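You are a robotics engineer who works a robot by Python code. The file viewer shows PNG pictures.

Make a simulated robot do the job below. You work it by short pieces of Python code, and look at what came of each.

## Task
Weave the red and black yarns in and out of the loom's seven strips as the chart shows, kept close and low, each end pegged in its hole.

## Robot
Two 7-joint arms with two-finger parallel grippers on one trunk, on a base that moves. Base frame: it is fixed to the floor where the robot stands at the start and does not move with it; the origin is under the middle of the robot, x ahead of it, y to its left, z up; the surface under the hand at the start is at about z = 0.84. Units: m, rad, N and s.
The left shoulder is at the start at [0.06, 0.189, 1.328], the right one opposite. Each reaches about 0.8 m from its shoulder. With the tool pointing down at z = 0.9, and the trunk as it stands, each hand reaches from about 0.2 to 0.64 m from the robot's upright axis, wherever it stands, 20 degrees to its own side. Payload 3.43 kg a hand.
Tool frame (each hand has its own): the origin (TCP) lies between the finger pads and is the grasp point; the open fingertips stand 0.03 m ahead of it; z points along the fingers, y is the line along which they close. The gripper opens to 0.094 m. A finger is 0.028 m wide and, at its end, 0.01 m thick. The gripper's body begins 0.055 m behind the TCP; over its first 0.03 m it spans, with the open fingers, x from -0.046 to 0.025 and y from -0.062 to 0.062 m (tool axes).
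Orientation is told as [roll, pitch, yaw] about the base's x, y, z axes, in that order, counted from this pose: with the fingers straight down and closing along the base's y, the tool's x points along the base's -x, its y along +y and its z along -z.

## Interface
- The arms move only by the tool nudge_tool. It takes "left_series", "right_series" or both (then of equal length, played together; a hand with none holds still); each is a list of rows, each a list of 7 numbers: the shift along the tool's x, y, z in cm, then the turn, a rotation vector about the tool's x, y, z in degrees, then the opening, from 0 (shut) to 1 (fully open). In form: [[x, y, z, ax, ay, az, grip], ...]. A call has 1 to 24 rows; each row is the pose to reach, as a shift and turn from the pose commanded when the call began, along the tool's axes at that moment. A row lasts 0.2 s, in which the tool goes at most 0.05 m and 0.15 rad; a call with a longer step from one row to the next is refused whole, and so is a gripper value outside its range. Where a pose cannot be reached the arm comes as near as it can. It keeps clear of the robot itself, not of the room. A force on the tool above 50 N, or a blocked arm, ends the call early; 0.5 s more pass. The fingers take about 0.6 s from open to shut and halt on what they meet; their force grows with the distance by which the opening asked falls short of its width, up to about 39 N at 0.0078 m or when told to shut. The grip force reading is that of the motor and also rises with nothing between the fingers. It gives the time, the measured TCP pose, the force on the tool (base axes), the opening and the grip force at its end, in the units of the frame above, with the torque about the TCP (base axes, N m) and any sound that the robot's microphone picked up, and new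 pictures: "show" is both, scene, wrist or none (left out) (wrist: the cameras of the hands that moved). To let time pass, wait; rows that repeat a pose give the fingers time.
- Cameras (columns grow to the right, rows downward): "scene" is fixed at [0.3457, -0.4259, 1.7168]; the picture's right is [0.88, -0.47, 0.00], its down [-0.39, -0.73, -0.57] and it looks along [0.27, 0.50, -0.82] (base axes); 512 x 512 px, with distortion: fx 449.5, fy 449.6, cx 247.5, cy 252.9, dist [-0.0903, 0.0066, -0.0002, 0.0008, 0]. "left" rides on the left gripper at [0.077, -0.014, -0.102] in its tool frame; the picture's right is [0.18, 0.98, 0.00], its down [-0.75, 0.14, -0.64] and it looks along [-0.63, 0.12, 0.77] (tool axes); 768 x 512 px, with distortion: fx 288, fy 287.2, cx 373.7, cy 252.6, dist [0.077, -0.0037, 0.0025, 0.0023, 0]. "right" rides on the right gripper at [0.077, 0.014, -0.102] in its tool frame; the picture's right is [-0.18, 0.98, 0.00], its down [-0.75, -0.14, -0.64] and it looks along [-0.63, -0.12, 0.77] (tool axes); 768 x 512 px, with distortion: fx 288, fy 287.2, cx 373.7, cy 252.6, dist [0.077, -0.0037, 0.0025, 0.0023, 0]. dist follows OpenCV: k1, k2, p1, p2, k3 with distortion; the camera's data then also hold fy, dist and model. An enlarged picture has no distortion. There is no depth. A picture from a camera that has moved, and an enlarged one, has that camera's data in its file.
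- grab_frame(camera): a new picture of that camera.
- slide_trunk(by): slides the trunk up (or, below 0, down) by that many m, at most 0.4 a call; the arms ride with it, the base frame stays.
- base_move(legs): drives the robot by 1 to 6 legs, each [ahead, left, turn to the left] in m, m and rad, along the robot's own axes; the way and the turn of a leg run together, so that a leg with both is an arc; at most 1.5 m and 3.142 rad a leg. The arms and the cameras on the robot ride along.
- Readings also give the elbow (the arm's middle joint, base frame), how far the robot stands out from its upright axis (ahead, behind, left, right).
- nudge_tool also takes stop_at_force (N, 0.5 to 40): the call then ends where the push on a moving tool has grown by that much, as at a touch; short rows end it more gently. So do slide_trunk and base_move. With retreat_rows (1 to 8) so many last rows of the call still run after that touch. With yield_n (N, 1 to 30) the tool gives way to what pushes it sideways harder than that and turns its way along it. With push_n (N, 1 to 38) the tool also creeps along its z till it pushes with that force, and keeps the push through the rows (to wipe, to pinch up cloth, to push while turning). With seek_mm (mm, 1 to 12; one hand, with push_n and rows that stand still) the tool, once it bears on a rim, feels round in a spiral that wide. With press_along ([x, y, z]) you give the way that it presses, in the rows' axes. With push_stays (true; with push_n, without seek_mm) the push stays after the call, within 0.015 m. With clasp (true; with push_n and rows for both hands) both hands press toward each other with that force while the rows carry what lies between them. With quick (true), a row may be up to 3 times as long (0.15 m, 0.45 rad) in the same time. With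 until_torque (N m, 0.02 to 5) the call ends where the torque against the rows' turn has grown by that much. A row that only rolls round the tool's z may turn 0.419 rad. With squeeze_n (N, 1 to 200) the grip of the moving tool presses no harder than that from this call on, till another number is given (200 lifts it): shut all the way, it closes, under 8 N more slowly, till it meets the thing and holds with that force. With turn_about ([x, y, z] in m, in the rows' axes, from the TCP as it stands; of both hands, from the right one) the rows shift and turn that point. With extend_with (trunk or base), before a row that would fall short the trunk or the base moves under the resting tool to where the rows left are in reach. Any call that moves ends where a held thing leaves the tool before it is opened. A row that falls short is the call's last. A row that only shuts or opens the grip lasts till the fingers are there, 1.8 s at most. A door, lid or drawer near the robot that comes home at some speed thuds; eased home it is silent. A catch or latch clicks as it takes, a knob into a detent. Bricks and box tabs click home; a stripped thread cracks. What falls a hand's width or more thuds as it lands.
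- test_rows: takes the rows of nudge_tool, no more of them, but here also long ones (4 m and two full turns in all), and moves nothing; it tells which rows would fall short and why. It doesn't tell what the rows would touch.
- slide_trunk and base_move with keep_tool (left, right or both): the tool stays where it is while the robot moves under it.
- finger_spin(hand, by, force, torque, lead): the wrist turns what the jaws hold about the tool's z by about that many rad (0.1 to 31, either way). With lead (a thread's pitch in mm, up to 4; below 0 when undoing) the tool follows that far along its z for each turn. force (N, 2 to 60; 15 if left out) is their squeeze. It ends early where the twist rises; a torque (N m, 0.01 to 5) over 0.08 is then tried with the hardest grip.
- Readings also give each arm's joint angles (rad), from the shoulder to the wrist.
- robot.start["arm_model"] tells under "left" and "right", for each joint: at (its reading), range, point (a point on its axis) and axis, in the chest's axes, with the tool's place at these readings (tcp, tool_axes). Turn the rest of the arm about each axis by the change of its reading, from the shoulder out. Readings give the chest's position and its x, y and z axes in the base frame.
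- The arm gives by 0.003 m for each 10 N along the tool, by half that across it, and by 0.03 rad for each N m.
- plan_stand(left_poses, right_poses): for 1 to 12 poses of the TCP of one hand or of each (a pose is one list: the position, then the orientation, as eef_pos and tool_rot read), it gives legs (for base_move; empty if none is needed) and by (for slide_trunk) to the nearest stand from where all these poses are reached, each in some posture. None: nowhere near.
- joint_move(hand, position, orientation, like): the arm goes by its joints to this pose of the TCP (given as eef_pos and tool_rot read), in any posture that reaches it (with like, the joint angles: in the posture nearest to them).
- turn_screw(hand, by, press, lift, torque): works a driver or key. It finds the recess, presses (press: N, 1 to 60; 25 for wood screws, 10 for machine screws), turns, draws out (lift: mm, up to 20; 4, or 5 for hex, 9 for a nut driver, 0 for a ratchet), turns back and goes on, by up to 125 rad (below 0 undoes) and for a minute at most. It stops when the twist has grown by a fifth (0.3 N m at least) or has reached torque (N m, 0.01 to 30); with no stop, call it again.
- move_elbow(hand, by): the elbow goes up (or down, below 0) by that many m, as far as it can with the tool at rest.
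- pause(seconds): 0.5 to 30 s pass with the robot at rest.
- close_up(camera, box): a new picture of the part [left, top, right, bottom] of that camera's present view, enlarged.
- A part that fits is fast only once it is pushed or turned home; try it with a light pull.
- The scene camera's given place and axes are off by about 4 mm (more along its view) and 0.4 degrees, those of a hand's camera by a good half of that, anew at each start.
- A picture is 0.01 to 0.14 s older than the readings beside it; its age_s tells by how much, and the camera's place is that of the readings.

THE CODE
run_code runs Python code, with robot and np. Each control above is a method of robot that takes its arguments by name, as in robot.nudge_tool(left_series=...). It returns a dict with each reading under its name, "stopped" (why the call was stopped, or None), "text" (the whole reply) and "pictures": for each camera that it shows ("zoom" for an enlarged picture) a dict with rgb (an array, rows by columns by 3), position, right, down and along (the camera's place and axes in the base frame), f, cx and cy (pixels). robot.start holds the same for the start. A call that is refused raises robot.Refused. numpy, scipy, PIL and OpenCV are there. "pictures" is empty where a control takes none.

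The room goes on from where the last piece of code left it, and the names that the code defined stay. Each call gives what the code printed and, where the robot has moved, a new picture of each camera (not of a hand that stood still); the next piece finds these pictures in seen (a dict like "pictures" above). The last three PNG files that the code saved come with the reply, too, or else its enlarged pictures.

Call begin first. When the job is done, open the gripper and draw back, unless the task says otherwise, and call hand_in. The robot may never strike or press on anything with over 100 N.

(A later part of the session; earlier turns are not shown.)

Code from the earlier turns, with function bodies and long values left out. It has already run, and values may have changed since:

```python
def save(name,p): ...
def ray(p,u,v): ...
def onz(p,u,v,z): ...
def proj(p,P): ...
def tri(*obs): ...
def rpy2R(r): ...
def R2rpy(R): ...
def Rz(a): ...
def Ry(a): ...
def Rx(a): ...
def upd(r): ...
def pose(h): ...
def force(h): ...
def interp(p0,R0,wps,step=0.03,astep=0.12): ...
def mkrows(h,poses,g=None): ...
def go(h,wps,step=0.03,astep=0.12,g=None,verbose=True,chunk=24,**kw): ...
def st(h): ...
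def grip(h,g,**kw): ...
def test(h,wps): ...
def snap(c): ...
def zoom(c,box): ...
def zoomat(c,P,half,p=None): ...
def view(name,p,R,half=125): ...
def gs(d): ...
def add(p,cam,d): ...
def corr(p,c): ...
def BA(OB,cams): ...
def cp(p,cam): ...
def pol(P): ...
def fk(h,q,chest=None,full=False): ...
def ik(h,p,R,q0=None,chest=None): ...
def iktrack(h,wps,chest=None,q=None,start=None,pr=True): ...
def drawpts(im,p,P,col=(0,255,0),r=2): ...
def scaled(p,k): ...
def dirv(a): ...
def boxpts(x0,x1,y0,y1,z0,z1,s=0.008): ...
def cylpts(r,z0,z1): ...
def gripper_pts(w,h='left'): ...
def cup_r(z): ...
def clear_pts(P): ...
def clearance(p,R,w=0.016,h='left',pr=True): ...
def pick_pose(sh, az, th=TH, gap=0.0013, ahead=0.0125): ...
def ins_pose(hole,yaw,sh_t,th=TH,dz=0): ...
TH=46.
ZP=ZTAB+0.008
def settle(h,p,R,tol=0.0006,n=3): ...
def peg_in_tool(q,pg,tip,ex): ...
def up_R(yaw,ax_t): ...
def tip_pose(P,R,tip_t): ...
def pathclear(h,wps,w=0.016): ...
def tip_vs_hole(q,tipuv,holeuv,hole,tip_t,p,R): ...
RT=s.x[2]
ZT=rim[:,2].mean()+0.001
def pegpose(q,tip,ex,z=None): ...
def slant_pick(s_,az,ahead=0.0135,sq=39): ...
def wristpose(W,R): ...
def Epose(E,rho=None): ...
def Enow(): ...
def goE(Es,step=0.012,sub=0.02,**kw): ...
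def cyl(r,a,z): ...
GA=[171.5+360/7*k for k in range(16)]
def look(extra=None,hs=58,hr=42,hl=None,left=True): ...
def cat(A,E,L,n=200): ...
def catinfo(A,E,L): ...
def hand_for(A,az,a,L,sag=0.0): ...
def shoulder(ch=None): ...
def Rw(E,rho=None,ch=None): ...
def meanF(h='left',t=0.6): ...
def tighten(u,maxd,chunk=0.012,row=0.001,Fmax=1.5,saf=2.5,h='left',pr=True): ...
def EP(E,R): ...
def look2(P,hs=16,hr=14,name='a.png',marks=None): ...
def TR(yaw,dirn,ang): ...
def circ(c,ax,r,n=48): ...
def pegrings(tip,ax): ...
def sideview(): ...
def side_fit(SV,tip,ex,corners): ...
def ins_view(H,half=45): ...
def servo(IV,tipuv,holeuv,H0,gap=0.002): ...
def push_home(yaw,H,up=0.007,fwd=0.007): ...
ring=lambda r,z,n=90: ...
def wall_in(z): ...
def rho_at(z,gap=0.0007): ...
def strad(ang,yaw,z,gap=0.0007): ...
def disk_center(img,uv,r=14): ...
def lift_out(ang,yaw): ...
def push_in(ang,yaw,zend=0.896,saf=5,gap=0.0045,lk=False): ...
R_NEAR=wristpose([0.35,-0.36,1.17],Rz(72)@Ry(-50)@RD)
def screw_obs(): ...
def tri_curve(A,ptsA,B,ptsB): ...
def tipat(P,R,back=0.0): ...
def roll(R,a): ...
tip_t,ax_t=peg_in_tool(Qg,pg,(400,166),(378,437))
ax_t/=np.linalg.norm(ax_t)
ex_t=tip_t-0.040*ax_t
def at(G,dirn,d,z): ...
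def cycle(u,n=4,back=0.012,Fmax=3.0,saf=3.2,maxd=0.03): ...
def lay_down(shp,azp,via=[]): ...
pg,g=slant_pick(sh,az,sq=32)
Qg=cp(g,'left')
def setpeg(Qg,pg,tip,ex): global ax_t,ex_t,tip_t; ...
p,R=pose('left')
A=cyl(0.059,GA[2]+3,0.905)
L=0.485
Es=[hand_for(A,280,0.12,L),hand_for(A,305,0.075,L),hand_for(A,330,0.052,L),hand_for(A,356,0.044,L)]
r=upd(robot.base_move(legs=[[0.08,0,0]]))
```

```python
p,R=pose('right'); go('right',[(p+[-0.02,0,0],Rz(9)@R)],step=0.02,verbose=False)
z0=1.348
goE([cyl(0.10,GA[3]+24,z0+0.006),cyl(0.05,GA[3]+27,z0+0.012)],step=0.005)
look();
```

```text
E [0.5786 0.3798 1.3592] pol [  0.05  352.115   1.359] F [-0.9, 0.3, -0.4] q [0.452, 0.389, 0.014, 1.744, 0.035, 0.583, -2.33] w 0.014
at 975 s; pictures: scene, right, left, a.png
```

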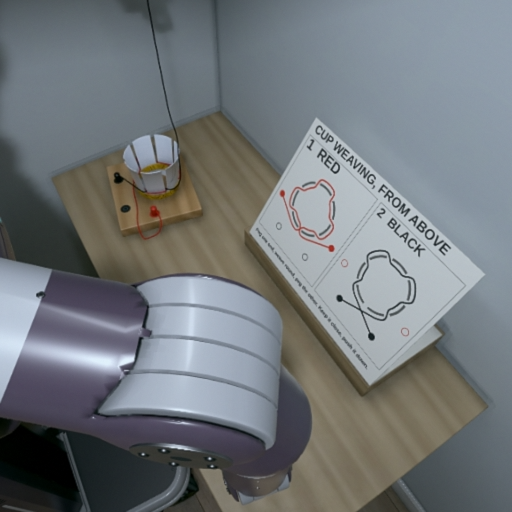

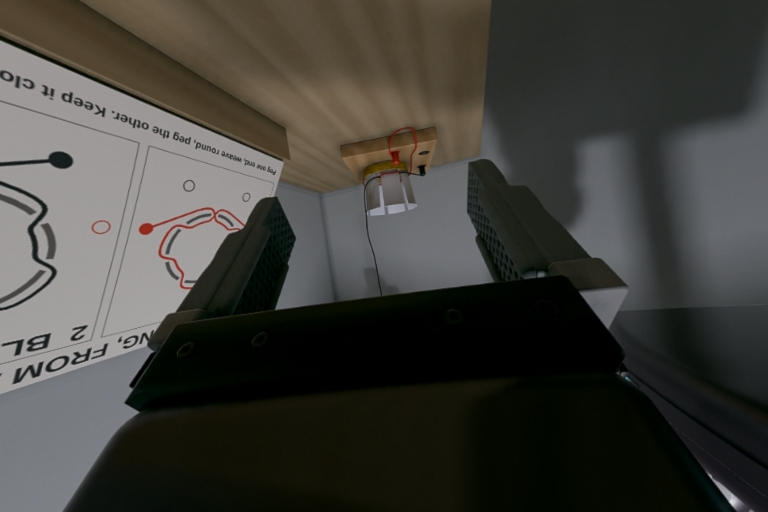

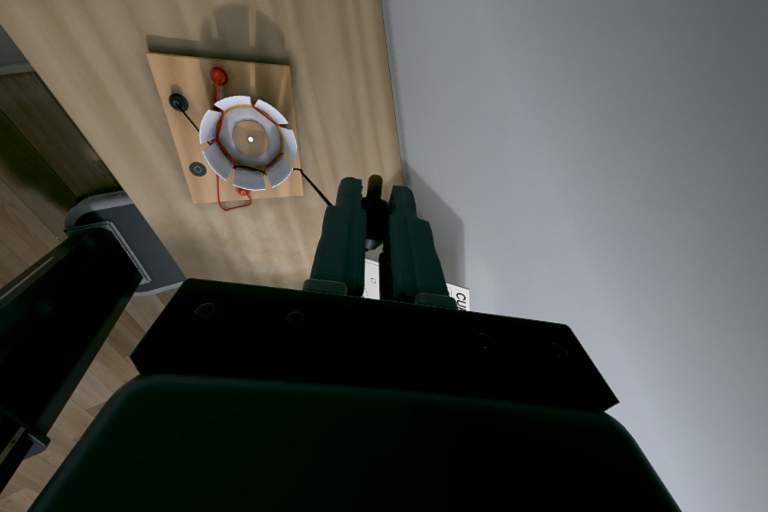

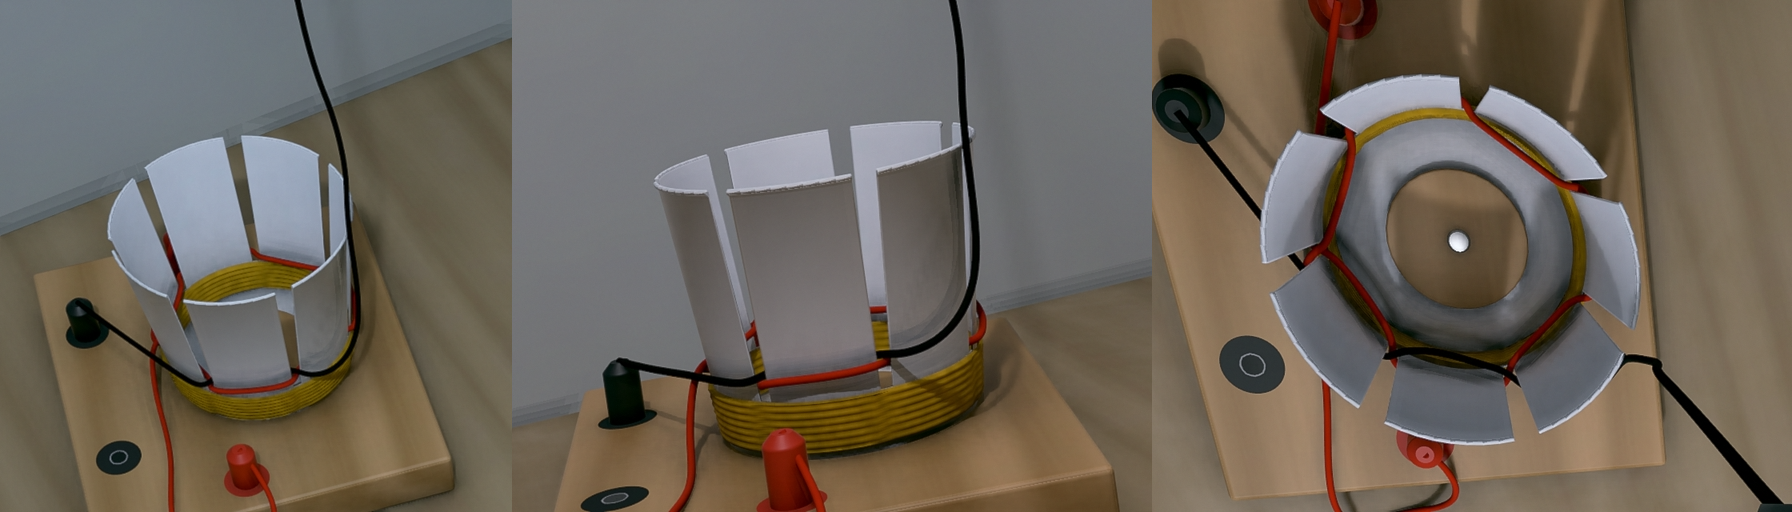

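```python
G=cyl(RT,GA[3],ZT)
goE([at(G,70,0.09,1.348),at(G,85,0.11,1.34)],step=0.005)
look();
```

```text
E [0.5936 0.4593 1.3403] pol [ 0.097 48.256  1.34 ] F [-0.1, -0.6, -0.1] q [0.567, 0.548, 0.007, 1.567, 0.003, 0.581, -2.293] w 0.014
at 981 s; pictures: scene, left, a.png
```

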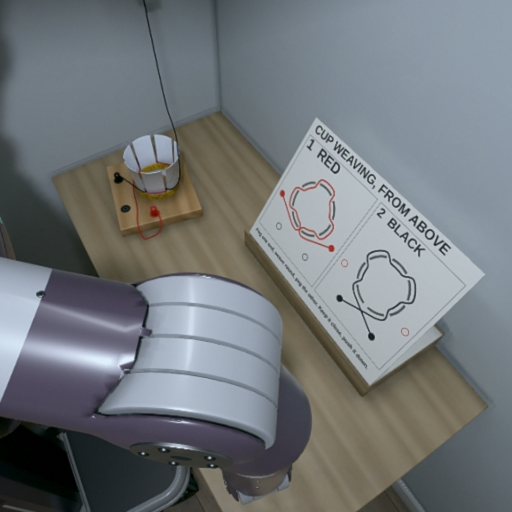

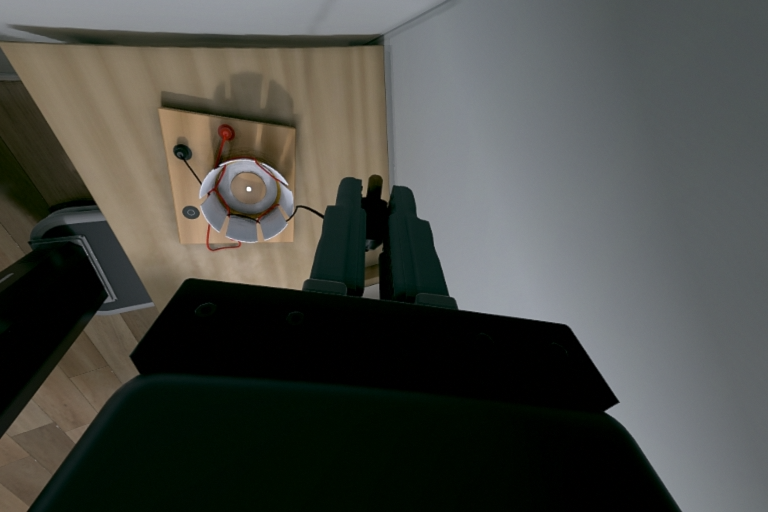

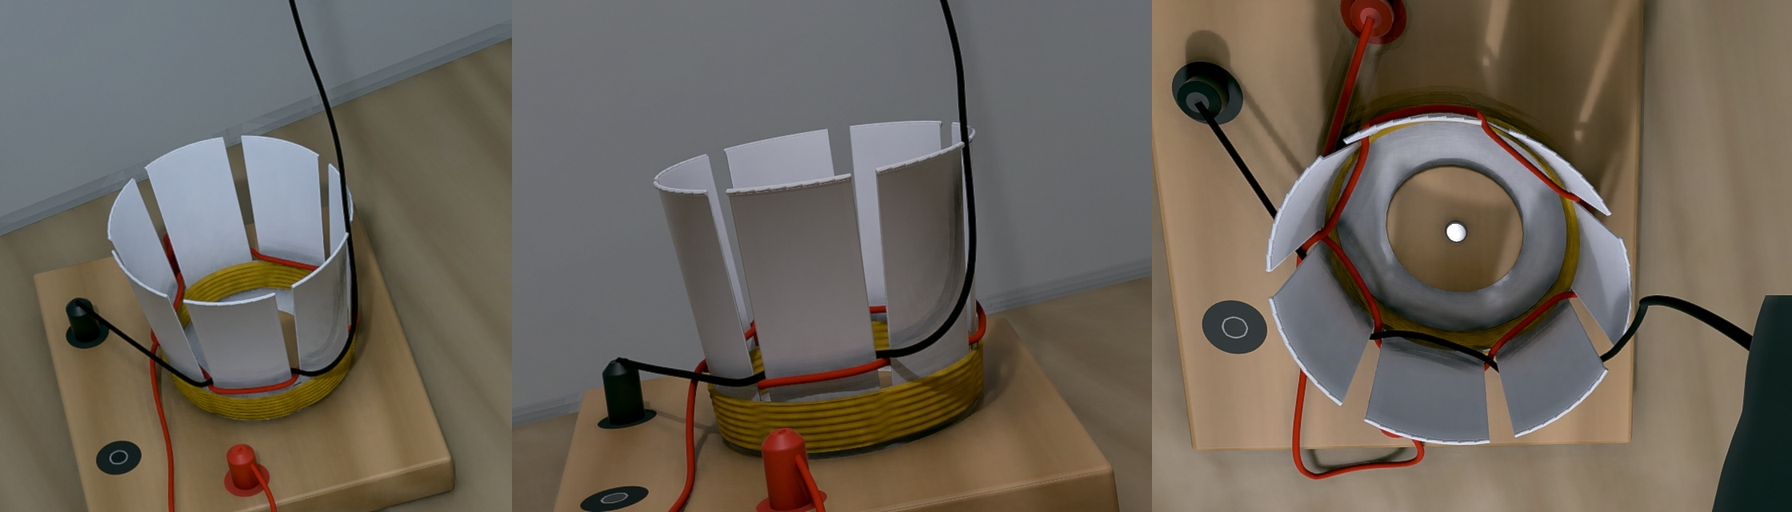

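```python
goE([at(G,120,0.10,1.348),at(G,150,0.10,1.352)],step=0.005)
look();
```

```text
E [0.4961 0.3987 1.3536] pol [  0.035 159.765   1.354] F [0.1, -0.4, -1.0] q [0.576, 0.248, 0.065, 1.902, 0.024, 0.62, -2.33] w 0.014
at 986 s; pictures: scene, left, a.png
```

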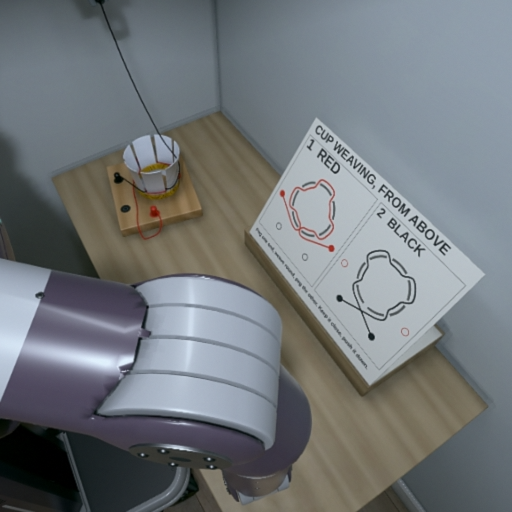

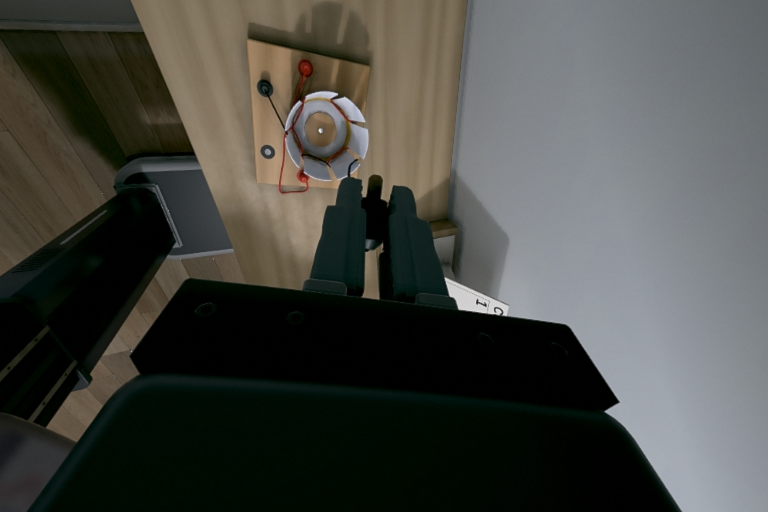

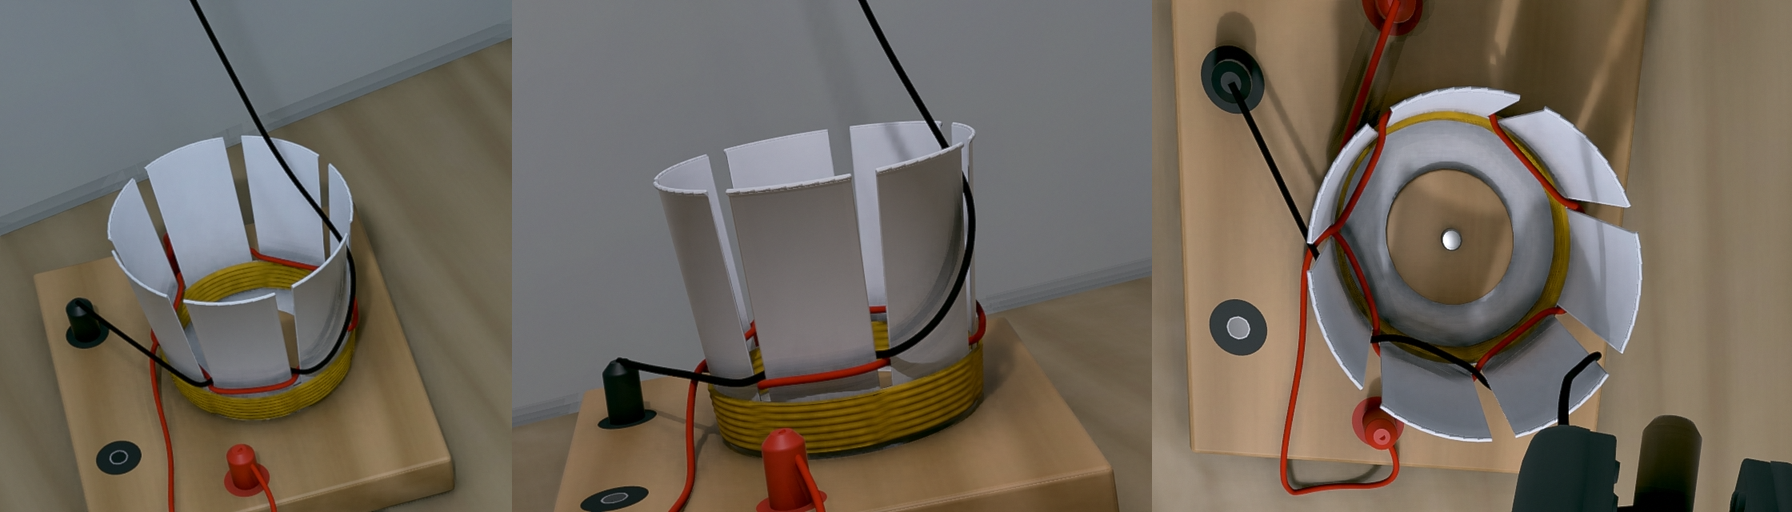

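```python
goE([at(G,120,0.11,1.34),at(G,100,0.12,1.315),at(G,95,0.13,1.30)],step=0.005)
look();
```

```text
E [0.5727 0.4792 1.2997] pol [ 0.102 64.623  1.3  ] F [-1.0, -0.5, 0.4] q [0.627, 0.602, 0.052, 1.539, 0.021, 0.597, -2.313] w 0.014
at 992 s; pictures: scene, left, a.png
```

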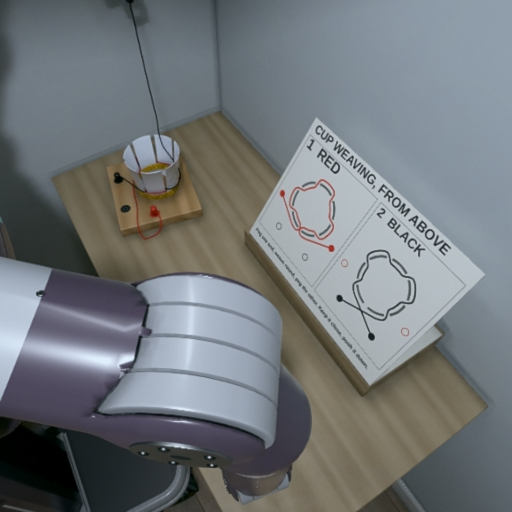

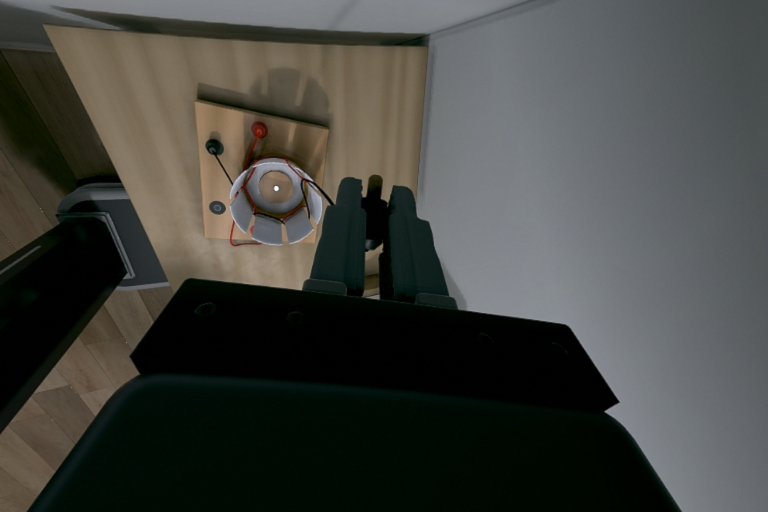

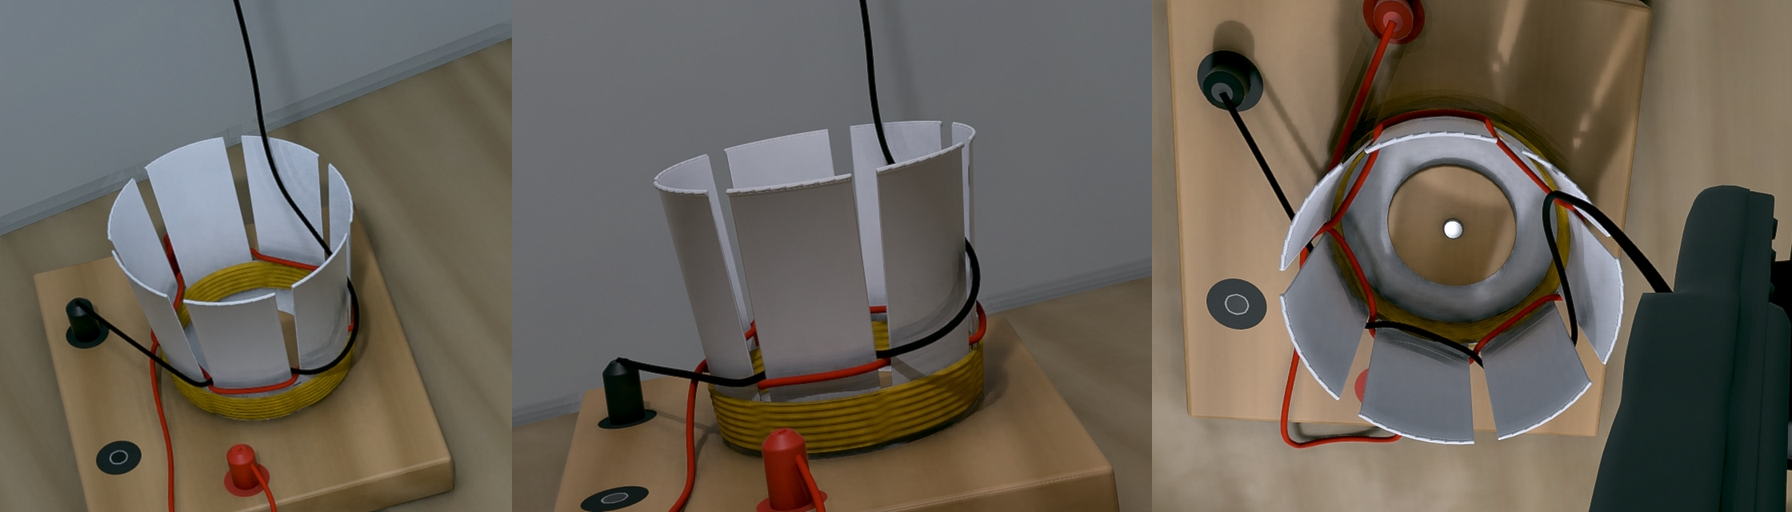

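```python
E=Enow()
w=[Epose(at(G,92,0.12,1.305),r_) for r_ in (-130,-100,-65,-30)]
w2=[Epose(e,-30) for e in (at(G,75,0.14,1.305),at(G,55,0.16,1.30),at(G,45,0.19,1.26),at(G,45,0.20,1.15))]
pathclear('left',w); pathclear('left',w+w2); iktrack('left',w+w2);
```

```text
{'cup': 302, 'wall': 41, 'back': 202, 'base': 410, 'table': 440}
{'cup': 194, 'wall': 41, 'back': 88, 'base': 265, 'table': 285}
[0.577 0.482 1.324] q [ 0.6   0.6   0.05  1.53  0.02  0.6  -2.31] err 0.0000 0.000 wrist [0.515 0.443 1.516]
[0.568 0.481 1.321] q [ 0.61  0.58  0.06  1.57  0.03  0.57 -1.8 ] err 0.0000 0.000 wrist [0.507 0.442 1.513]
[0.561 0.475 1.318] q [ 0.61  0.55  0.07  1.61  0.03  0.54 -1.19] err 0.0000 0.000 wrist [0.5   0.436 1.509]
[0.559 0.466 1.315] q [ 0.59  0.53  0.08  1.65  0.02  0.52 -0.56] err 0.0000 0.000 wrist [0.498 0.427 1.507]
[0.599 0.481 1.314] q [ 0.57  0.64  0.05  1.51  0.02  0.52 -0.55] err 0.0000 0.000 wrist [0.528 0.437 1.501]
[0.654 0.478 1.308] q [ 0.52  0.79  0.01  1.33  0.02  0.55 -0.55] err 0.0000 0.000 wrist [0.573 0.434 1.491]
[0.697 0.482 1.268] q [ 0.49  1.02 -0.04  1.07  0.01  0.65 -0.55] err 0.0000 0.000 wrist [0.618 0.442 1.454]
[0.704 0.489 1.16 ] q [ 0.49  1.33 -0.06  0.82  0.01  0.68 -0.54] err 0.0000 0.000 wrist [0.64  0.456 1.352]
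at 992 s; pictures: none, as the robot has not moved
```

```python
r=go('left',w,step=0.01,astep=0.1); RHO=-30
goE([at(G,75,0.14,1.305),at(G,55,0.16,1.30)],step=0.005)
look();
```

```text
left t 997.7 p [0.5577 0.4653 1.3161] rpy [ 10.5 -17.9   0.6] F [0.2, 0.4, 1.1] w 0.0147 gf 31.0 q [0.597, 0.51, 0.112, 1.639, 0.03, 0.52, -0.578] el [0.3011, 0.2996, 1.6558]
E [0.6757 0.4826 1.3004] pol [ 0.175 33.13   1.3  ] F [-0.2, 0.3, -0.6] q [0.525, 0.763, 0.051, 1.314, 0.021, 0.545, -0.557] w 0.0147
at 1004 s; pictures: scene, left, a.png
```

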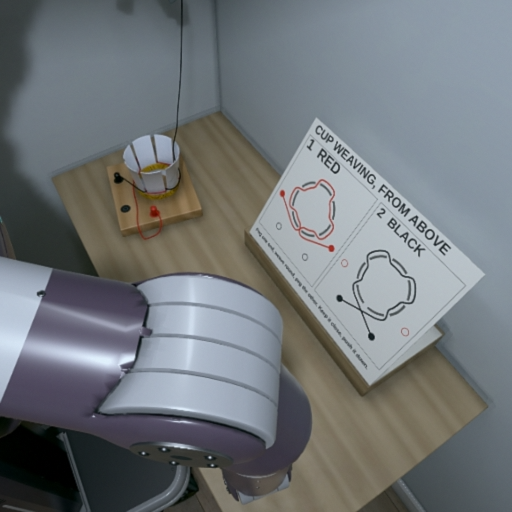

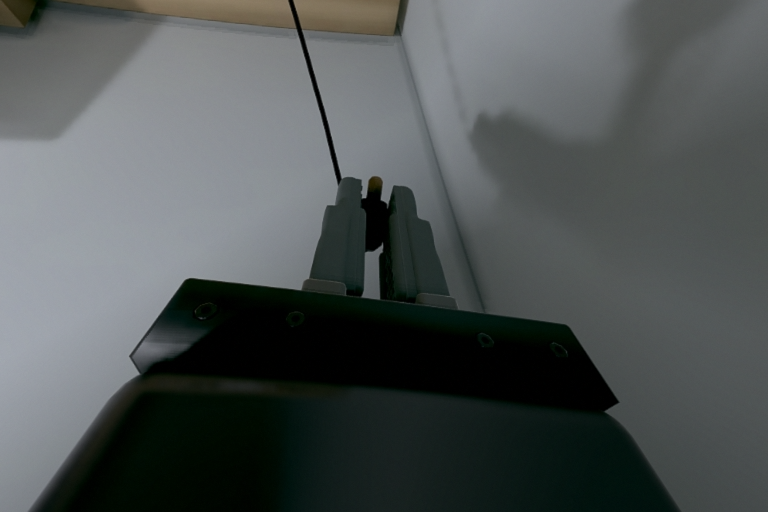

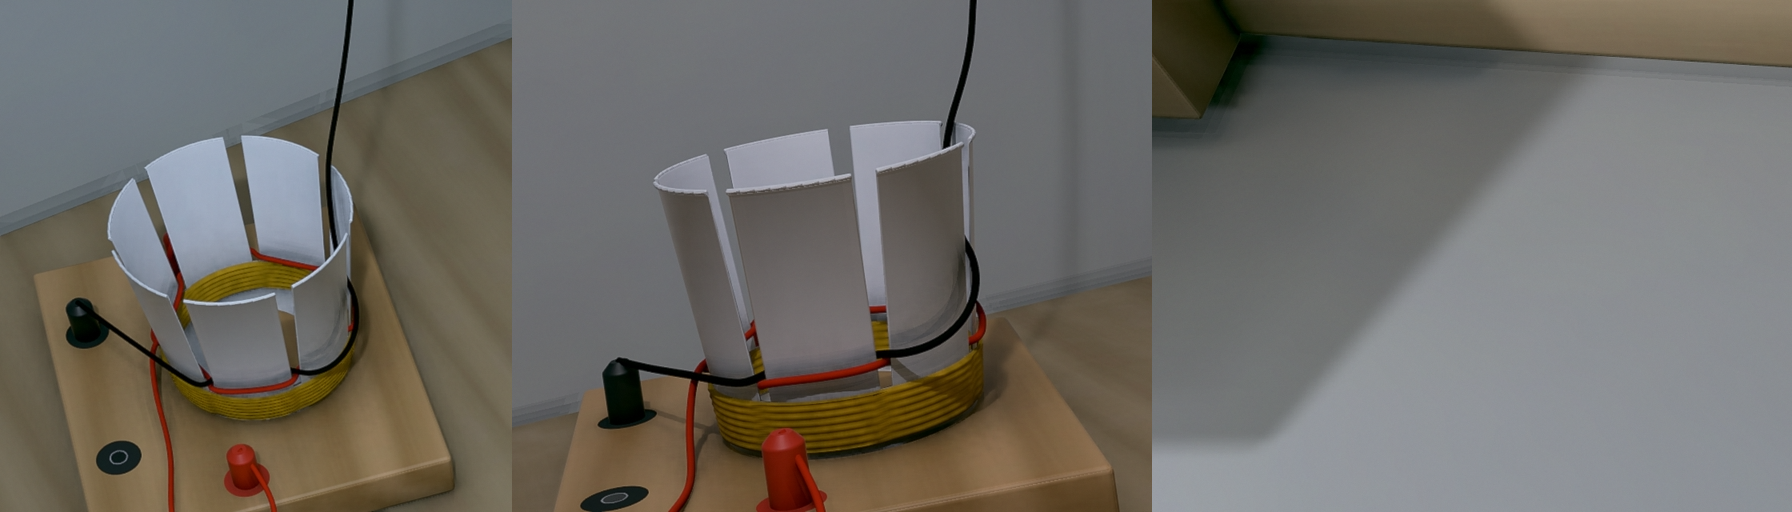

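```python
Es=[at(G,64,0.17,1.285),at(G,62,0.18,1.268)]
pathclear('left',[Epose(e) for e in Es])
goE(Es,step=0.004)
look(left=False);
```

```text
{'cup': 279, 'wall': 72, 'back': 147, 'base': 372, 'table': 401}
E [0.6682 0.5074 1.267 ] pol [ 0.184 40.883  1.267] F [0.1, -0.9, 0.7] q [0.56, 0.855, 0.049, 1.237, -0.002, 0.574, -0.538] w 0.0147
at 1007 s; pictures: scene, left, a.png
```

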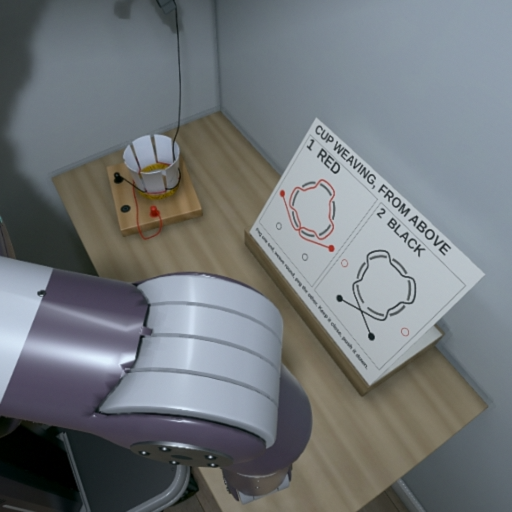

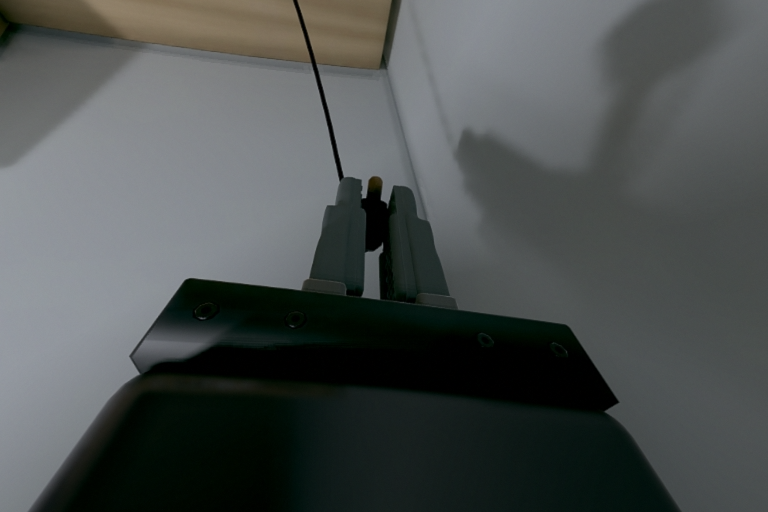

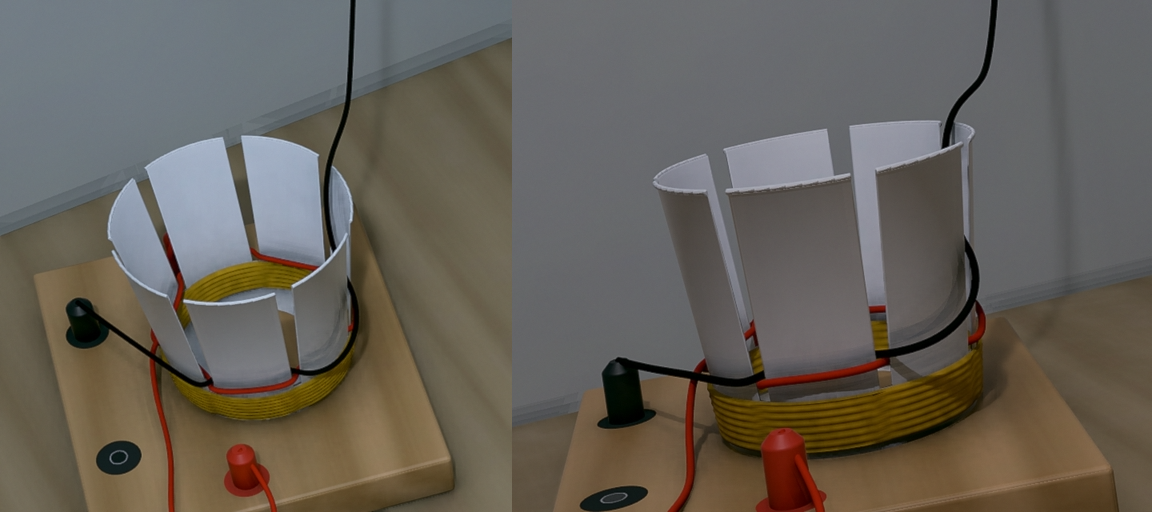

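```python
Es=[(0.63,0.52,1.27),(0.59,0.52,1.275)]
pathclear('left',[Epose(e) for e in Es])
goE(Es,step=0.004)
look(left=False);
```

```text
{'cup': 276, 'wall': 58, 'back': 159, 'base': 372, 'table': 402}
E [0.589  0.5209 1.2759] pol [ 0.147 65.829  1.276] F [-0.9, -0.6, -1.2] q [0.658, 0.667, 0.113, 1.459, 0.019, 0.552, -0.555] w 0.0147
at 1012 s; pictures: scene, left, a.png
```

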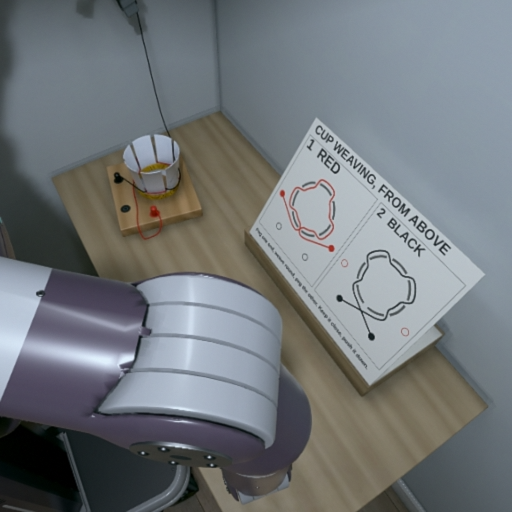

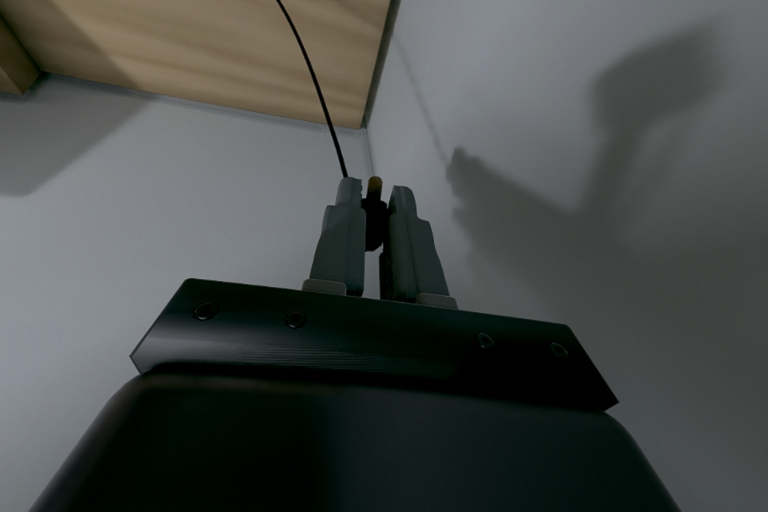

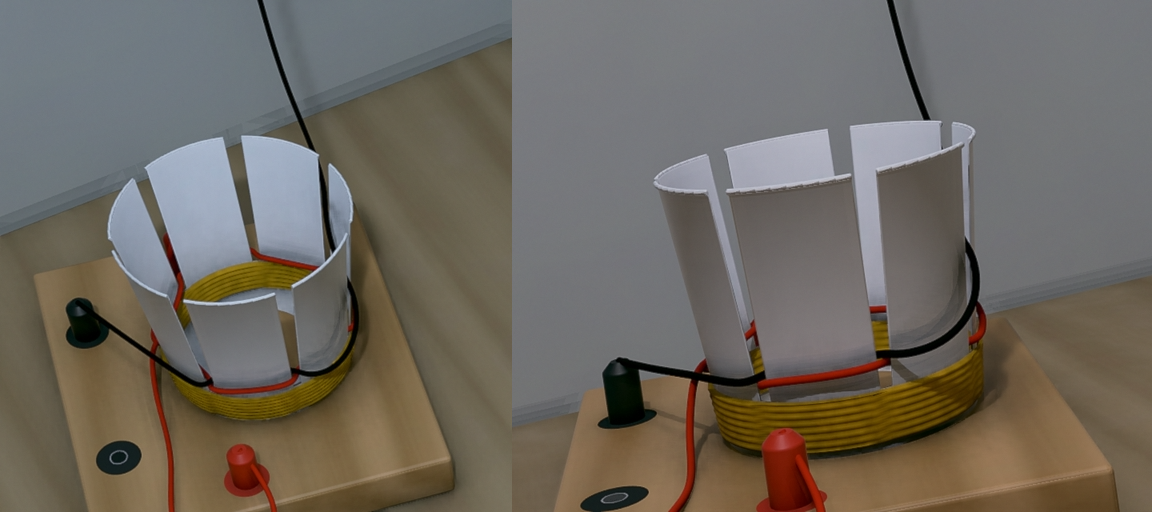

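```python
Es=[(0.66,0.50,1.23),(0.71,0.47,1.16),(0.72,0.45,1.10)]
pathclear('left',[Epose(e) for e in Es]); iktrack('left',[Epose(e) for e in Es])
goE(Es,step=0.006)
look(left=False);
```

```text
{'cup': 144, 'wall': 60, 'back': 89, 'base': 219, 'table': 236}
[0.639 0.497 1.241] q [ 0.56  0.94  0.05  1.18  0.01  0.64 -0.55] err 0.0000 0.000 wrist [0.583 0.463 1.435]
[0.689 0.469 1.171] q [ 0.48  1.21  0.01  0.93  0.01  0.68 -0.54] err 0.0000 0.000 wrist [0.633 0.441 1.366]
[0.699 0.45  1.111] q [ 0.44  1.35  0.01  0.84  0.01  0.62 -0.54] err 0.0000 0.000 wrist [0.642 0.424 1.306]
E [0.7183 0.4477 1.0984] pol [ 0.199 17.838  1.098] F [0.5, -0.2, -0.3] q [0.442, 1.325, 0.044, 0.852, 0.009, 0.613, -0.539] w 0.0147
at 1022 s; pictures: scene, left, a.png
```

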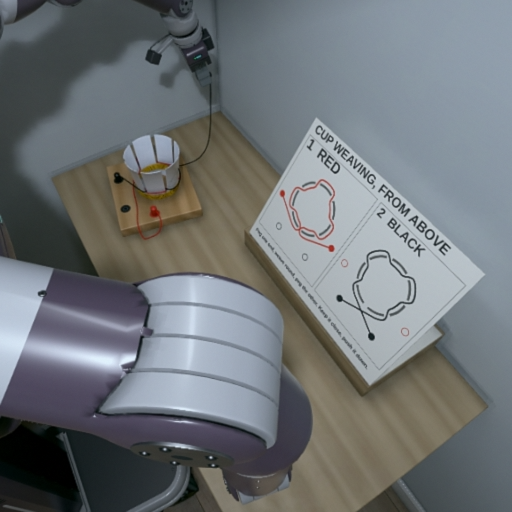

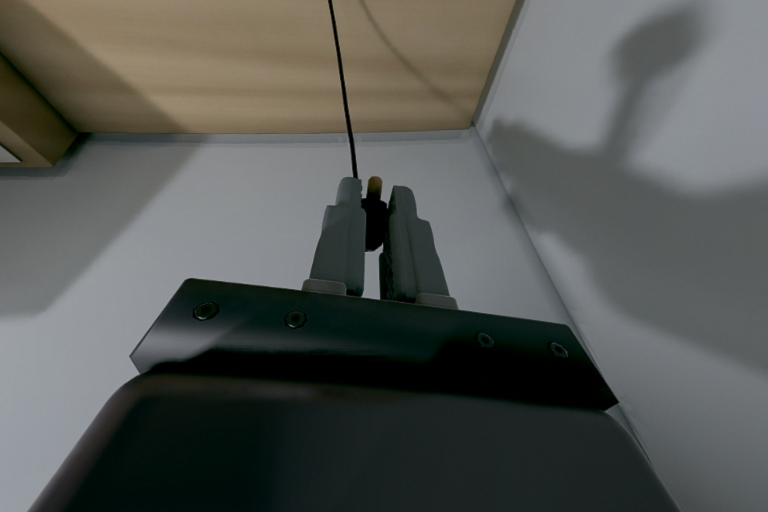

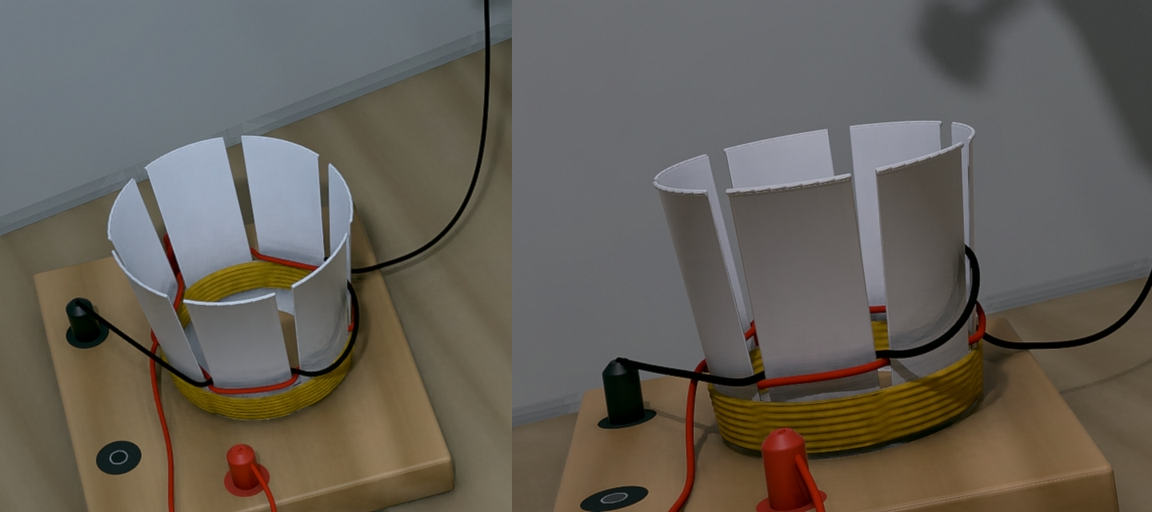

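```python
Es=[(0.71,0.36,1.08),(0.66,0.24,1.05),(0.60,0.16,1.02)]
pathclear('left',[Epose(e) for e in Es]); iktrack('left',[Epose(e) for e in Es])
goE(Es,step=0.008)
p,R=pose('right'); go('right',[(np.array([0.39,-0.33,1.22]),R)],step=0.03)
r=upd(robot.slide_trunk(by=-0.10)); print(r['stopped'],r['chest position']); print(Enow())
Es=[(0.585,0.10,0.90),(0.58,0.06,0.885),(0.58,0.01,0.885)]
pathclear('left',[Epose(e) for e in Es]); iktrack('left',[Epose(e) for e in Es])
look(left=False);
```

```text
{'cup': 106, 'wall': 139, 'back': 91, 'base': 153, 'table': 167}
[0.691 0.363 1.093] q [ 0.31  1.26  0.1   0.97  0.01  0.59 -0.54] err 0.0000 0.000 wrist [0.648 0.35  1.293]
[0.644 0.247 1.065] q [ 0.12  1.17  0.19  1.15  0.    0.58 -0.54] err 0.0000 0.000 wrist [0.633 0.246 1.27 ]
[0.586 0.169 1.036] q [-0.04  1.09  0.3   1.32  0.    0.43 -0.54] err 0.0000 0.000 wrist [0.586 0.169 1.241]
E [0.5996 0.1579 1.0185] pol [  0.239 287.204   1.019] F [-0.3, -0.6, -0.6] q [-0.04, 1.079, 0.328, 1.311, 0.0, 0.424, -0.539] w 0.0146
right t 1033.8 p [ 0.3886 -0.3311  1.2194] rpy [  0.  -49.8  80.8] F [0.3, 0.5, -1.0] w 0.094 gf 0.1 q [0.916, 0.532, 0.536, 1.684, -2.492, -1.162, 0.302] el [0.2814, -0.3782, 1.5896]
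None [0.0789, -0.0006, 1.3083]
[0.5993 0.1584 0.9196]
{'cup': 111, 'wall': 393, 'back': 181, 'base': 91, 'table': 32}
[0.572 0.111 0.916] q [-0.17  1.15  0.3   1.31  0.    0.39 -0.55] err 0.0000 0.000 wrist [0.572 0.111 1.121]
[0.568 0.072 0.901] q [-0.26  1.21  0.28  1.25  0.    0.39 -0.55] err 0.0000 0.000 wrist [0.568 0.072 1.106]
[0.57  0.023 0.901] q [-0.36  1.26  0.25  1.19  0.    0.45 -0.54] err 0.0000 0.000 wrist [0.57  0.023 1.106]
at 1036 s; pictures: scene, right, left, a.png
```

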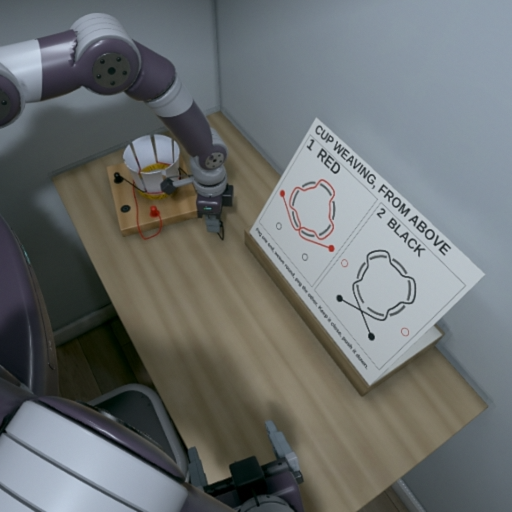

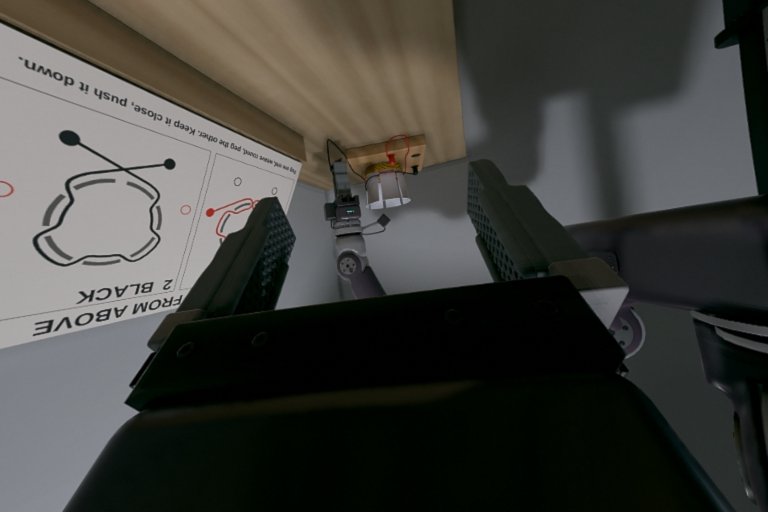

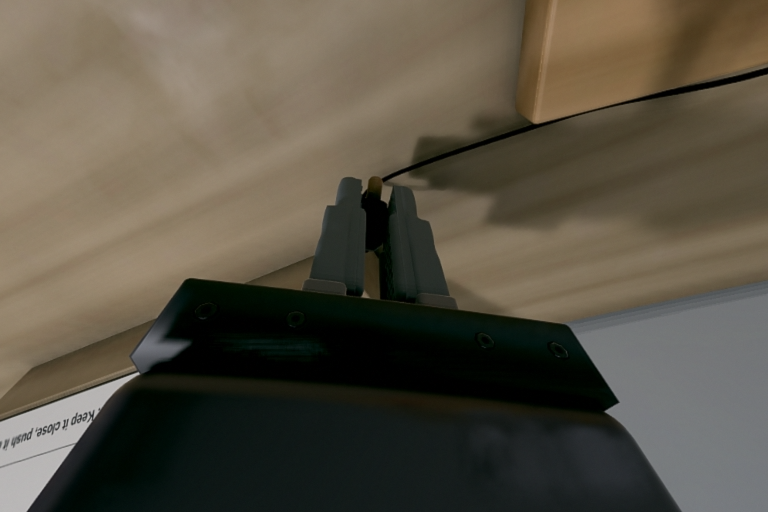

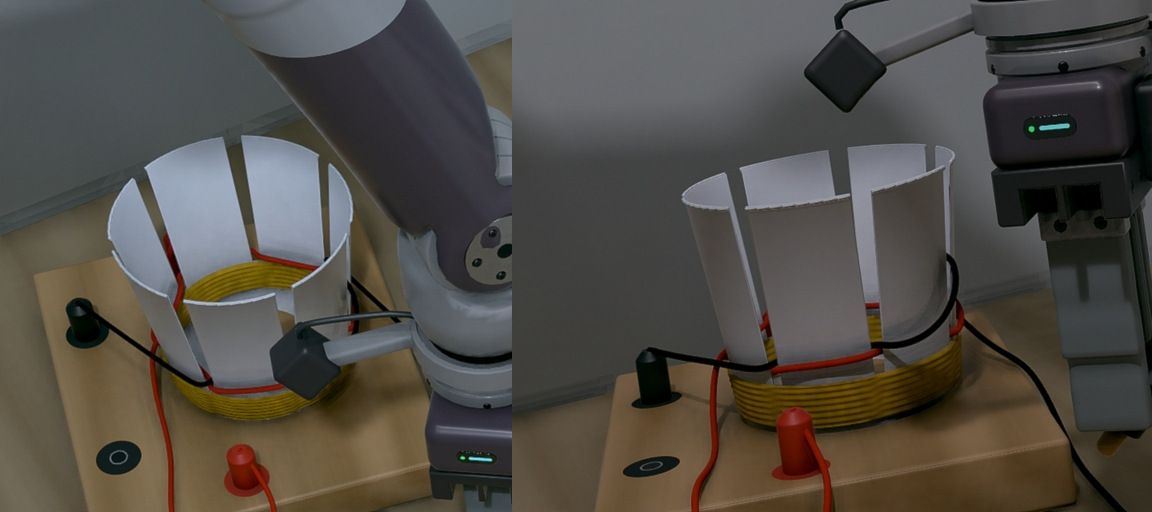

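```python
w=[Epose((0.60,0.13,0.925),0),Epose((0.595,0.10,0.915),25),Epose((0.59,0.075,0.905),45)]
pathclear('left',w); iktrack('left',w)
go('left',w,step=0.008,astep=0.1); RHO=45
d,T=tighten([-0.05,-1,-0.15],0.08,Fmax=2.5,saf=3.0)
print(Enow())
look(left=False);
```

```text
{'cup': 109, 'wall': 397, 'back': 182, 'base': 89, 'table': 52}
[0.583 0.132 0.941] q [-0.12  1.1   0.28  1.33  0.    0.43 -0.  ] err 0.0000 0.000 wrist [0.583 0.132 1.146]
[0.579 0.096 0.931] q [-0.2   1.13  0.28  1.3   0.    0.43  0.45] err 0.0000 0.000 wrist [0.579 0.096 1.136]
[0.576 0.066 0.921] q [-0.27  1.17  0.27  1.27  0.    0.43  0.81] err 0.0000 0.000 wrist [0.576 0.066 1.126]
left t 1039.1 p [0.5755 0.0664 0.922 ] rpy [-0.2  0.3 30.8] F [-0.5, -1.1, -0.7] w 0.0147 gf 31.4 q [-0.262, 1.157, 0.286, 1.267, 0.014, 0.428, 0.792] el [0.4363, 0.1077, 1.3579]
d 10.8 T -0.62 [-0.3 -0.6 -0.1] 
d 24.2 T 0.11 [ 0.9  0.1 -0.2] 
d 34.7 T -0.43 [ 0.6 -0.5  0.2] 
d 47.0 T -0.63 [ 0.3 -0.7  0.3] 
d 58.1 T 2.79 [0.5 2.8 0. ] stopped in row 12 (left hand): the force on the tool changed
[0.5875 0.018  0.8953]
at 1060 s; pictures: scene, left, a.png
```

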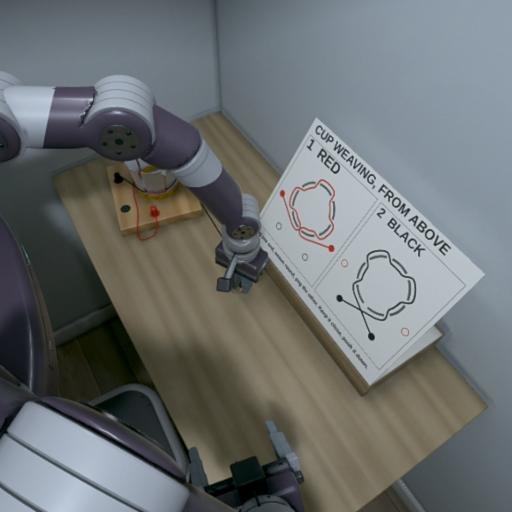

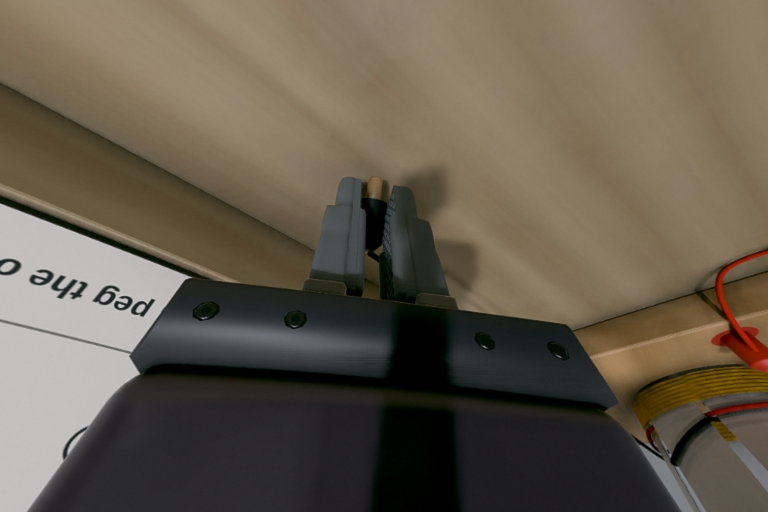

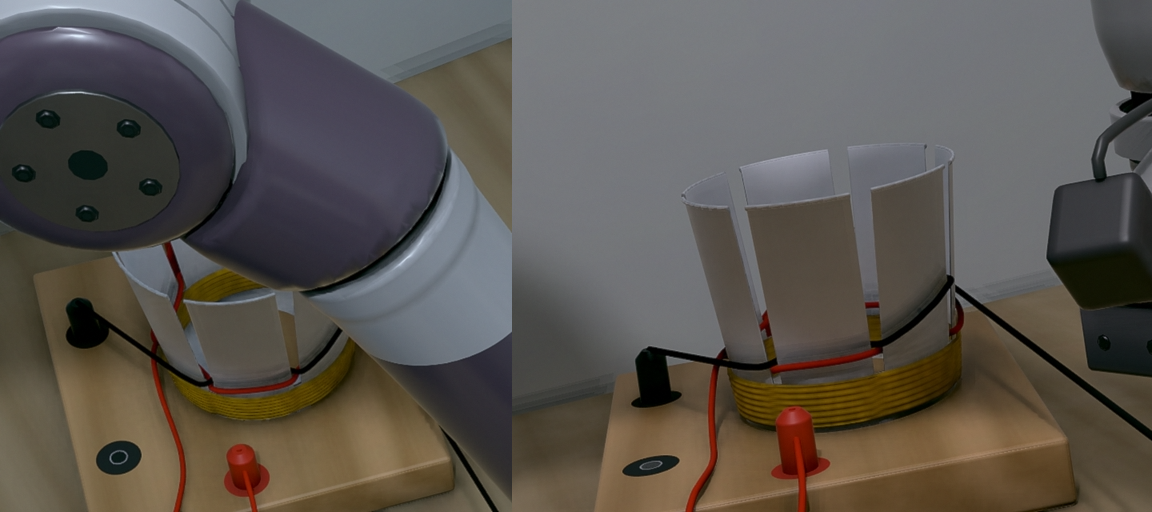

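```python
shp=np.array([0.58,0.015,ZP]); azp=-55
pp,Rp=pick_pose(shp,azp,TH,gap=0.0,ahead=0.0135)
via=[Epose((0.58,0.04,0.905),60),Epose((0.575,0.04,0.905),110)]
iktrack('left',via+[(pp+[0,0,0.04],Rp),(pp,Rp)]); pathclear('left',via+[(pp+[0,0,0.04],Rp),(pp,Rp)]); print(pp+Rp@ex_t)
```

```text
[0.567 0.029 0.921] q [-0.35  1.17  0.28  1.24  0.    0.45  1.08] err 0.0000 0.000 wrist [0.567 0.029 1.126]
[0.575 0.023 0.921] q [-0.35  1.2   0.25  1.2   0.    0.49  1.95] err 0.0000 0.000 wrist [0.575 0.023 1.126]
[0.565 0.036 0.911] q [-0.08  0.78  1.56  0.37  1.81  0.61  0.59] err 0.0000 0.000 wrist [0.481 0.157 1.053]
[0.565 0.036 0.871] q [-0.08  1.    1.46  0.28  1.84  0.61  0.55] err 0.0000 0.000 wrist [0.481 0.157 1.013]
{'cup': 116, 'wall': 393, 'back': 184, 'base': 131, 'table': 0}
[0.5655 0.0358 0.8471]
at 1060 s; pictures: none, as the robot has not moved
```

```python
Q=lay_down(shp,azp,via); PRE=pose('left')
```

```text
left t 1068.4 p [0.5647 0.0353 0.8711] rpy [ -0.4  45.7 124.8] F [-0.3, 0.2, -1.0] w 0.0146 gf 31.4 q [-0.089, 0.991, 1.349, 0.476, 1.955, 0.627, 0.419] el [0.3596, 0.1706, 1.2599]
left t 1069.0 p [0.5657 0.0358 0.871 ] rpy [ -0.4  45.7 124.8] F [-0.9, 0.2, 1.3] w 0.0337 gf 0.1 q [-0.089, 0.991, 1.346, 0.478, 1.951, 0.625, 0.422] el [0.3579, 0.1687, 1.2618]
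left t 1070.6 p [0.567  0.0357 0.9097] rpy [ -0.3  45.7 125. ] F [-0.2, 0.1, -0.3] w 0.0337 gf 0.0 q [-0.089, 0.784, 1.426, 0.59, 1.936, 0.62, 0.445] el [0.3559, 0.1714, 1.298]
at 1071 s; pictures: scene, left, a.png
```

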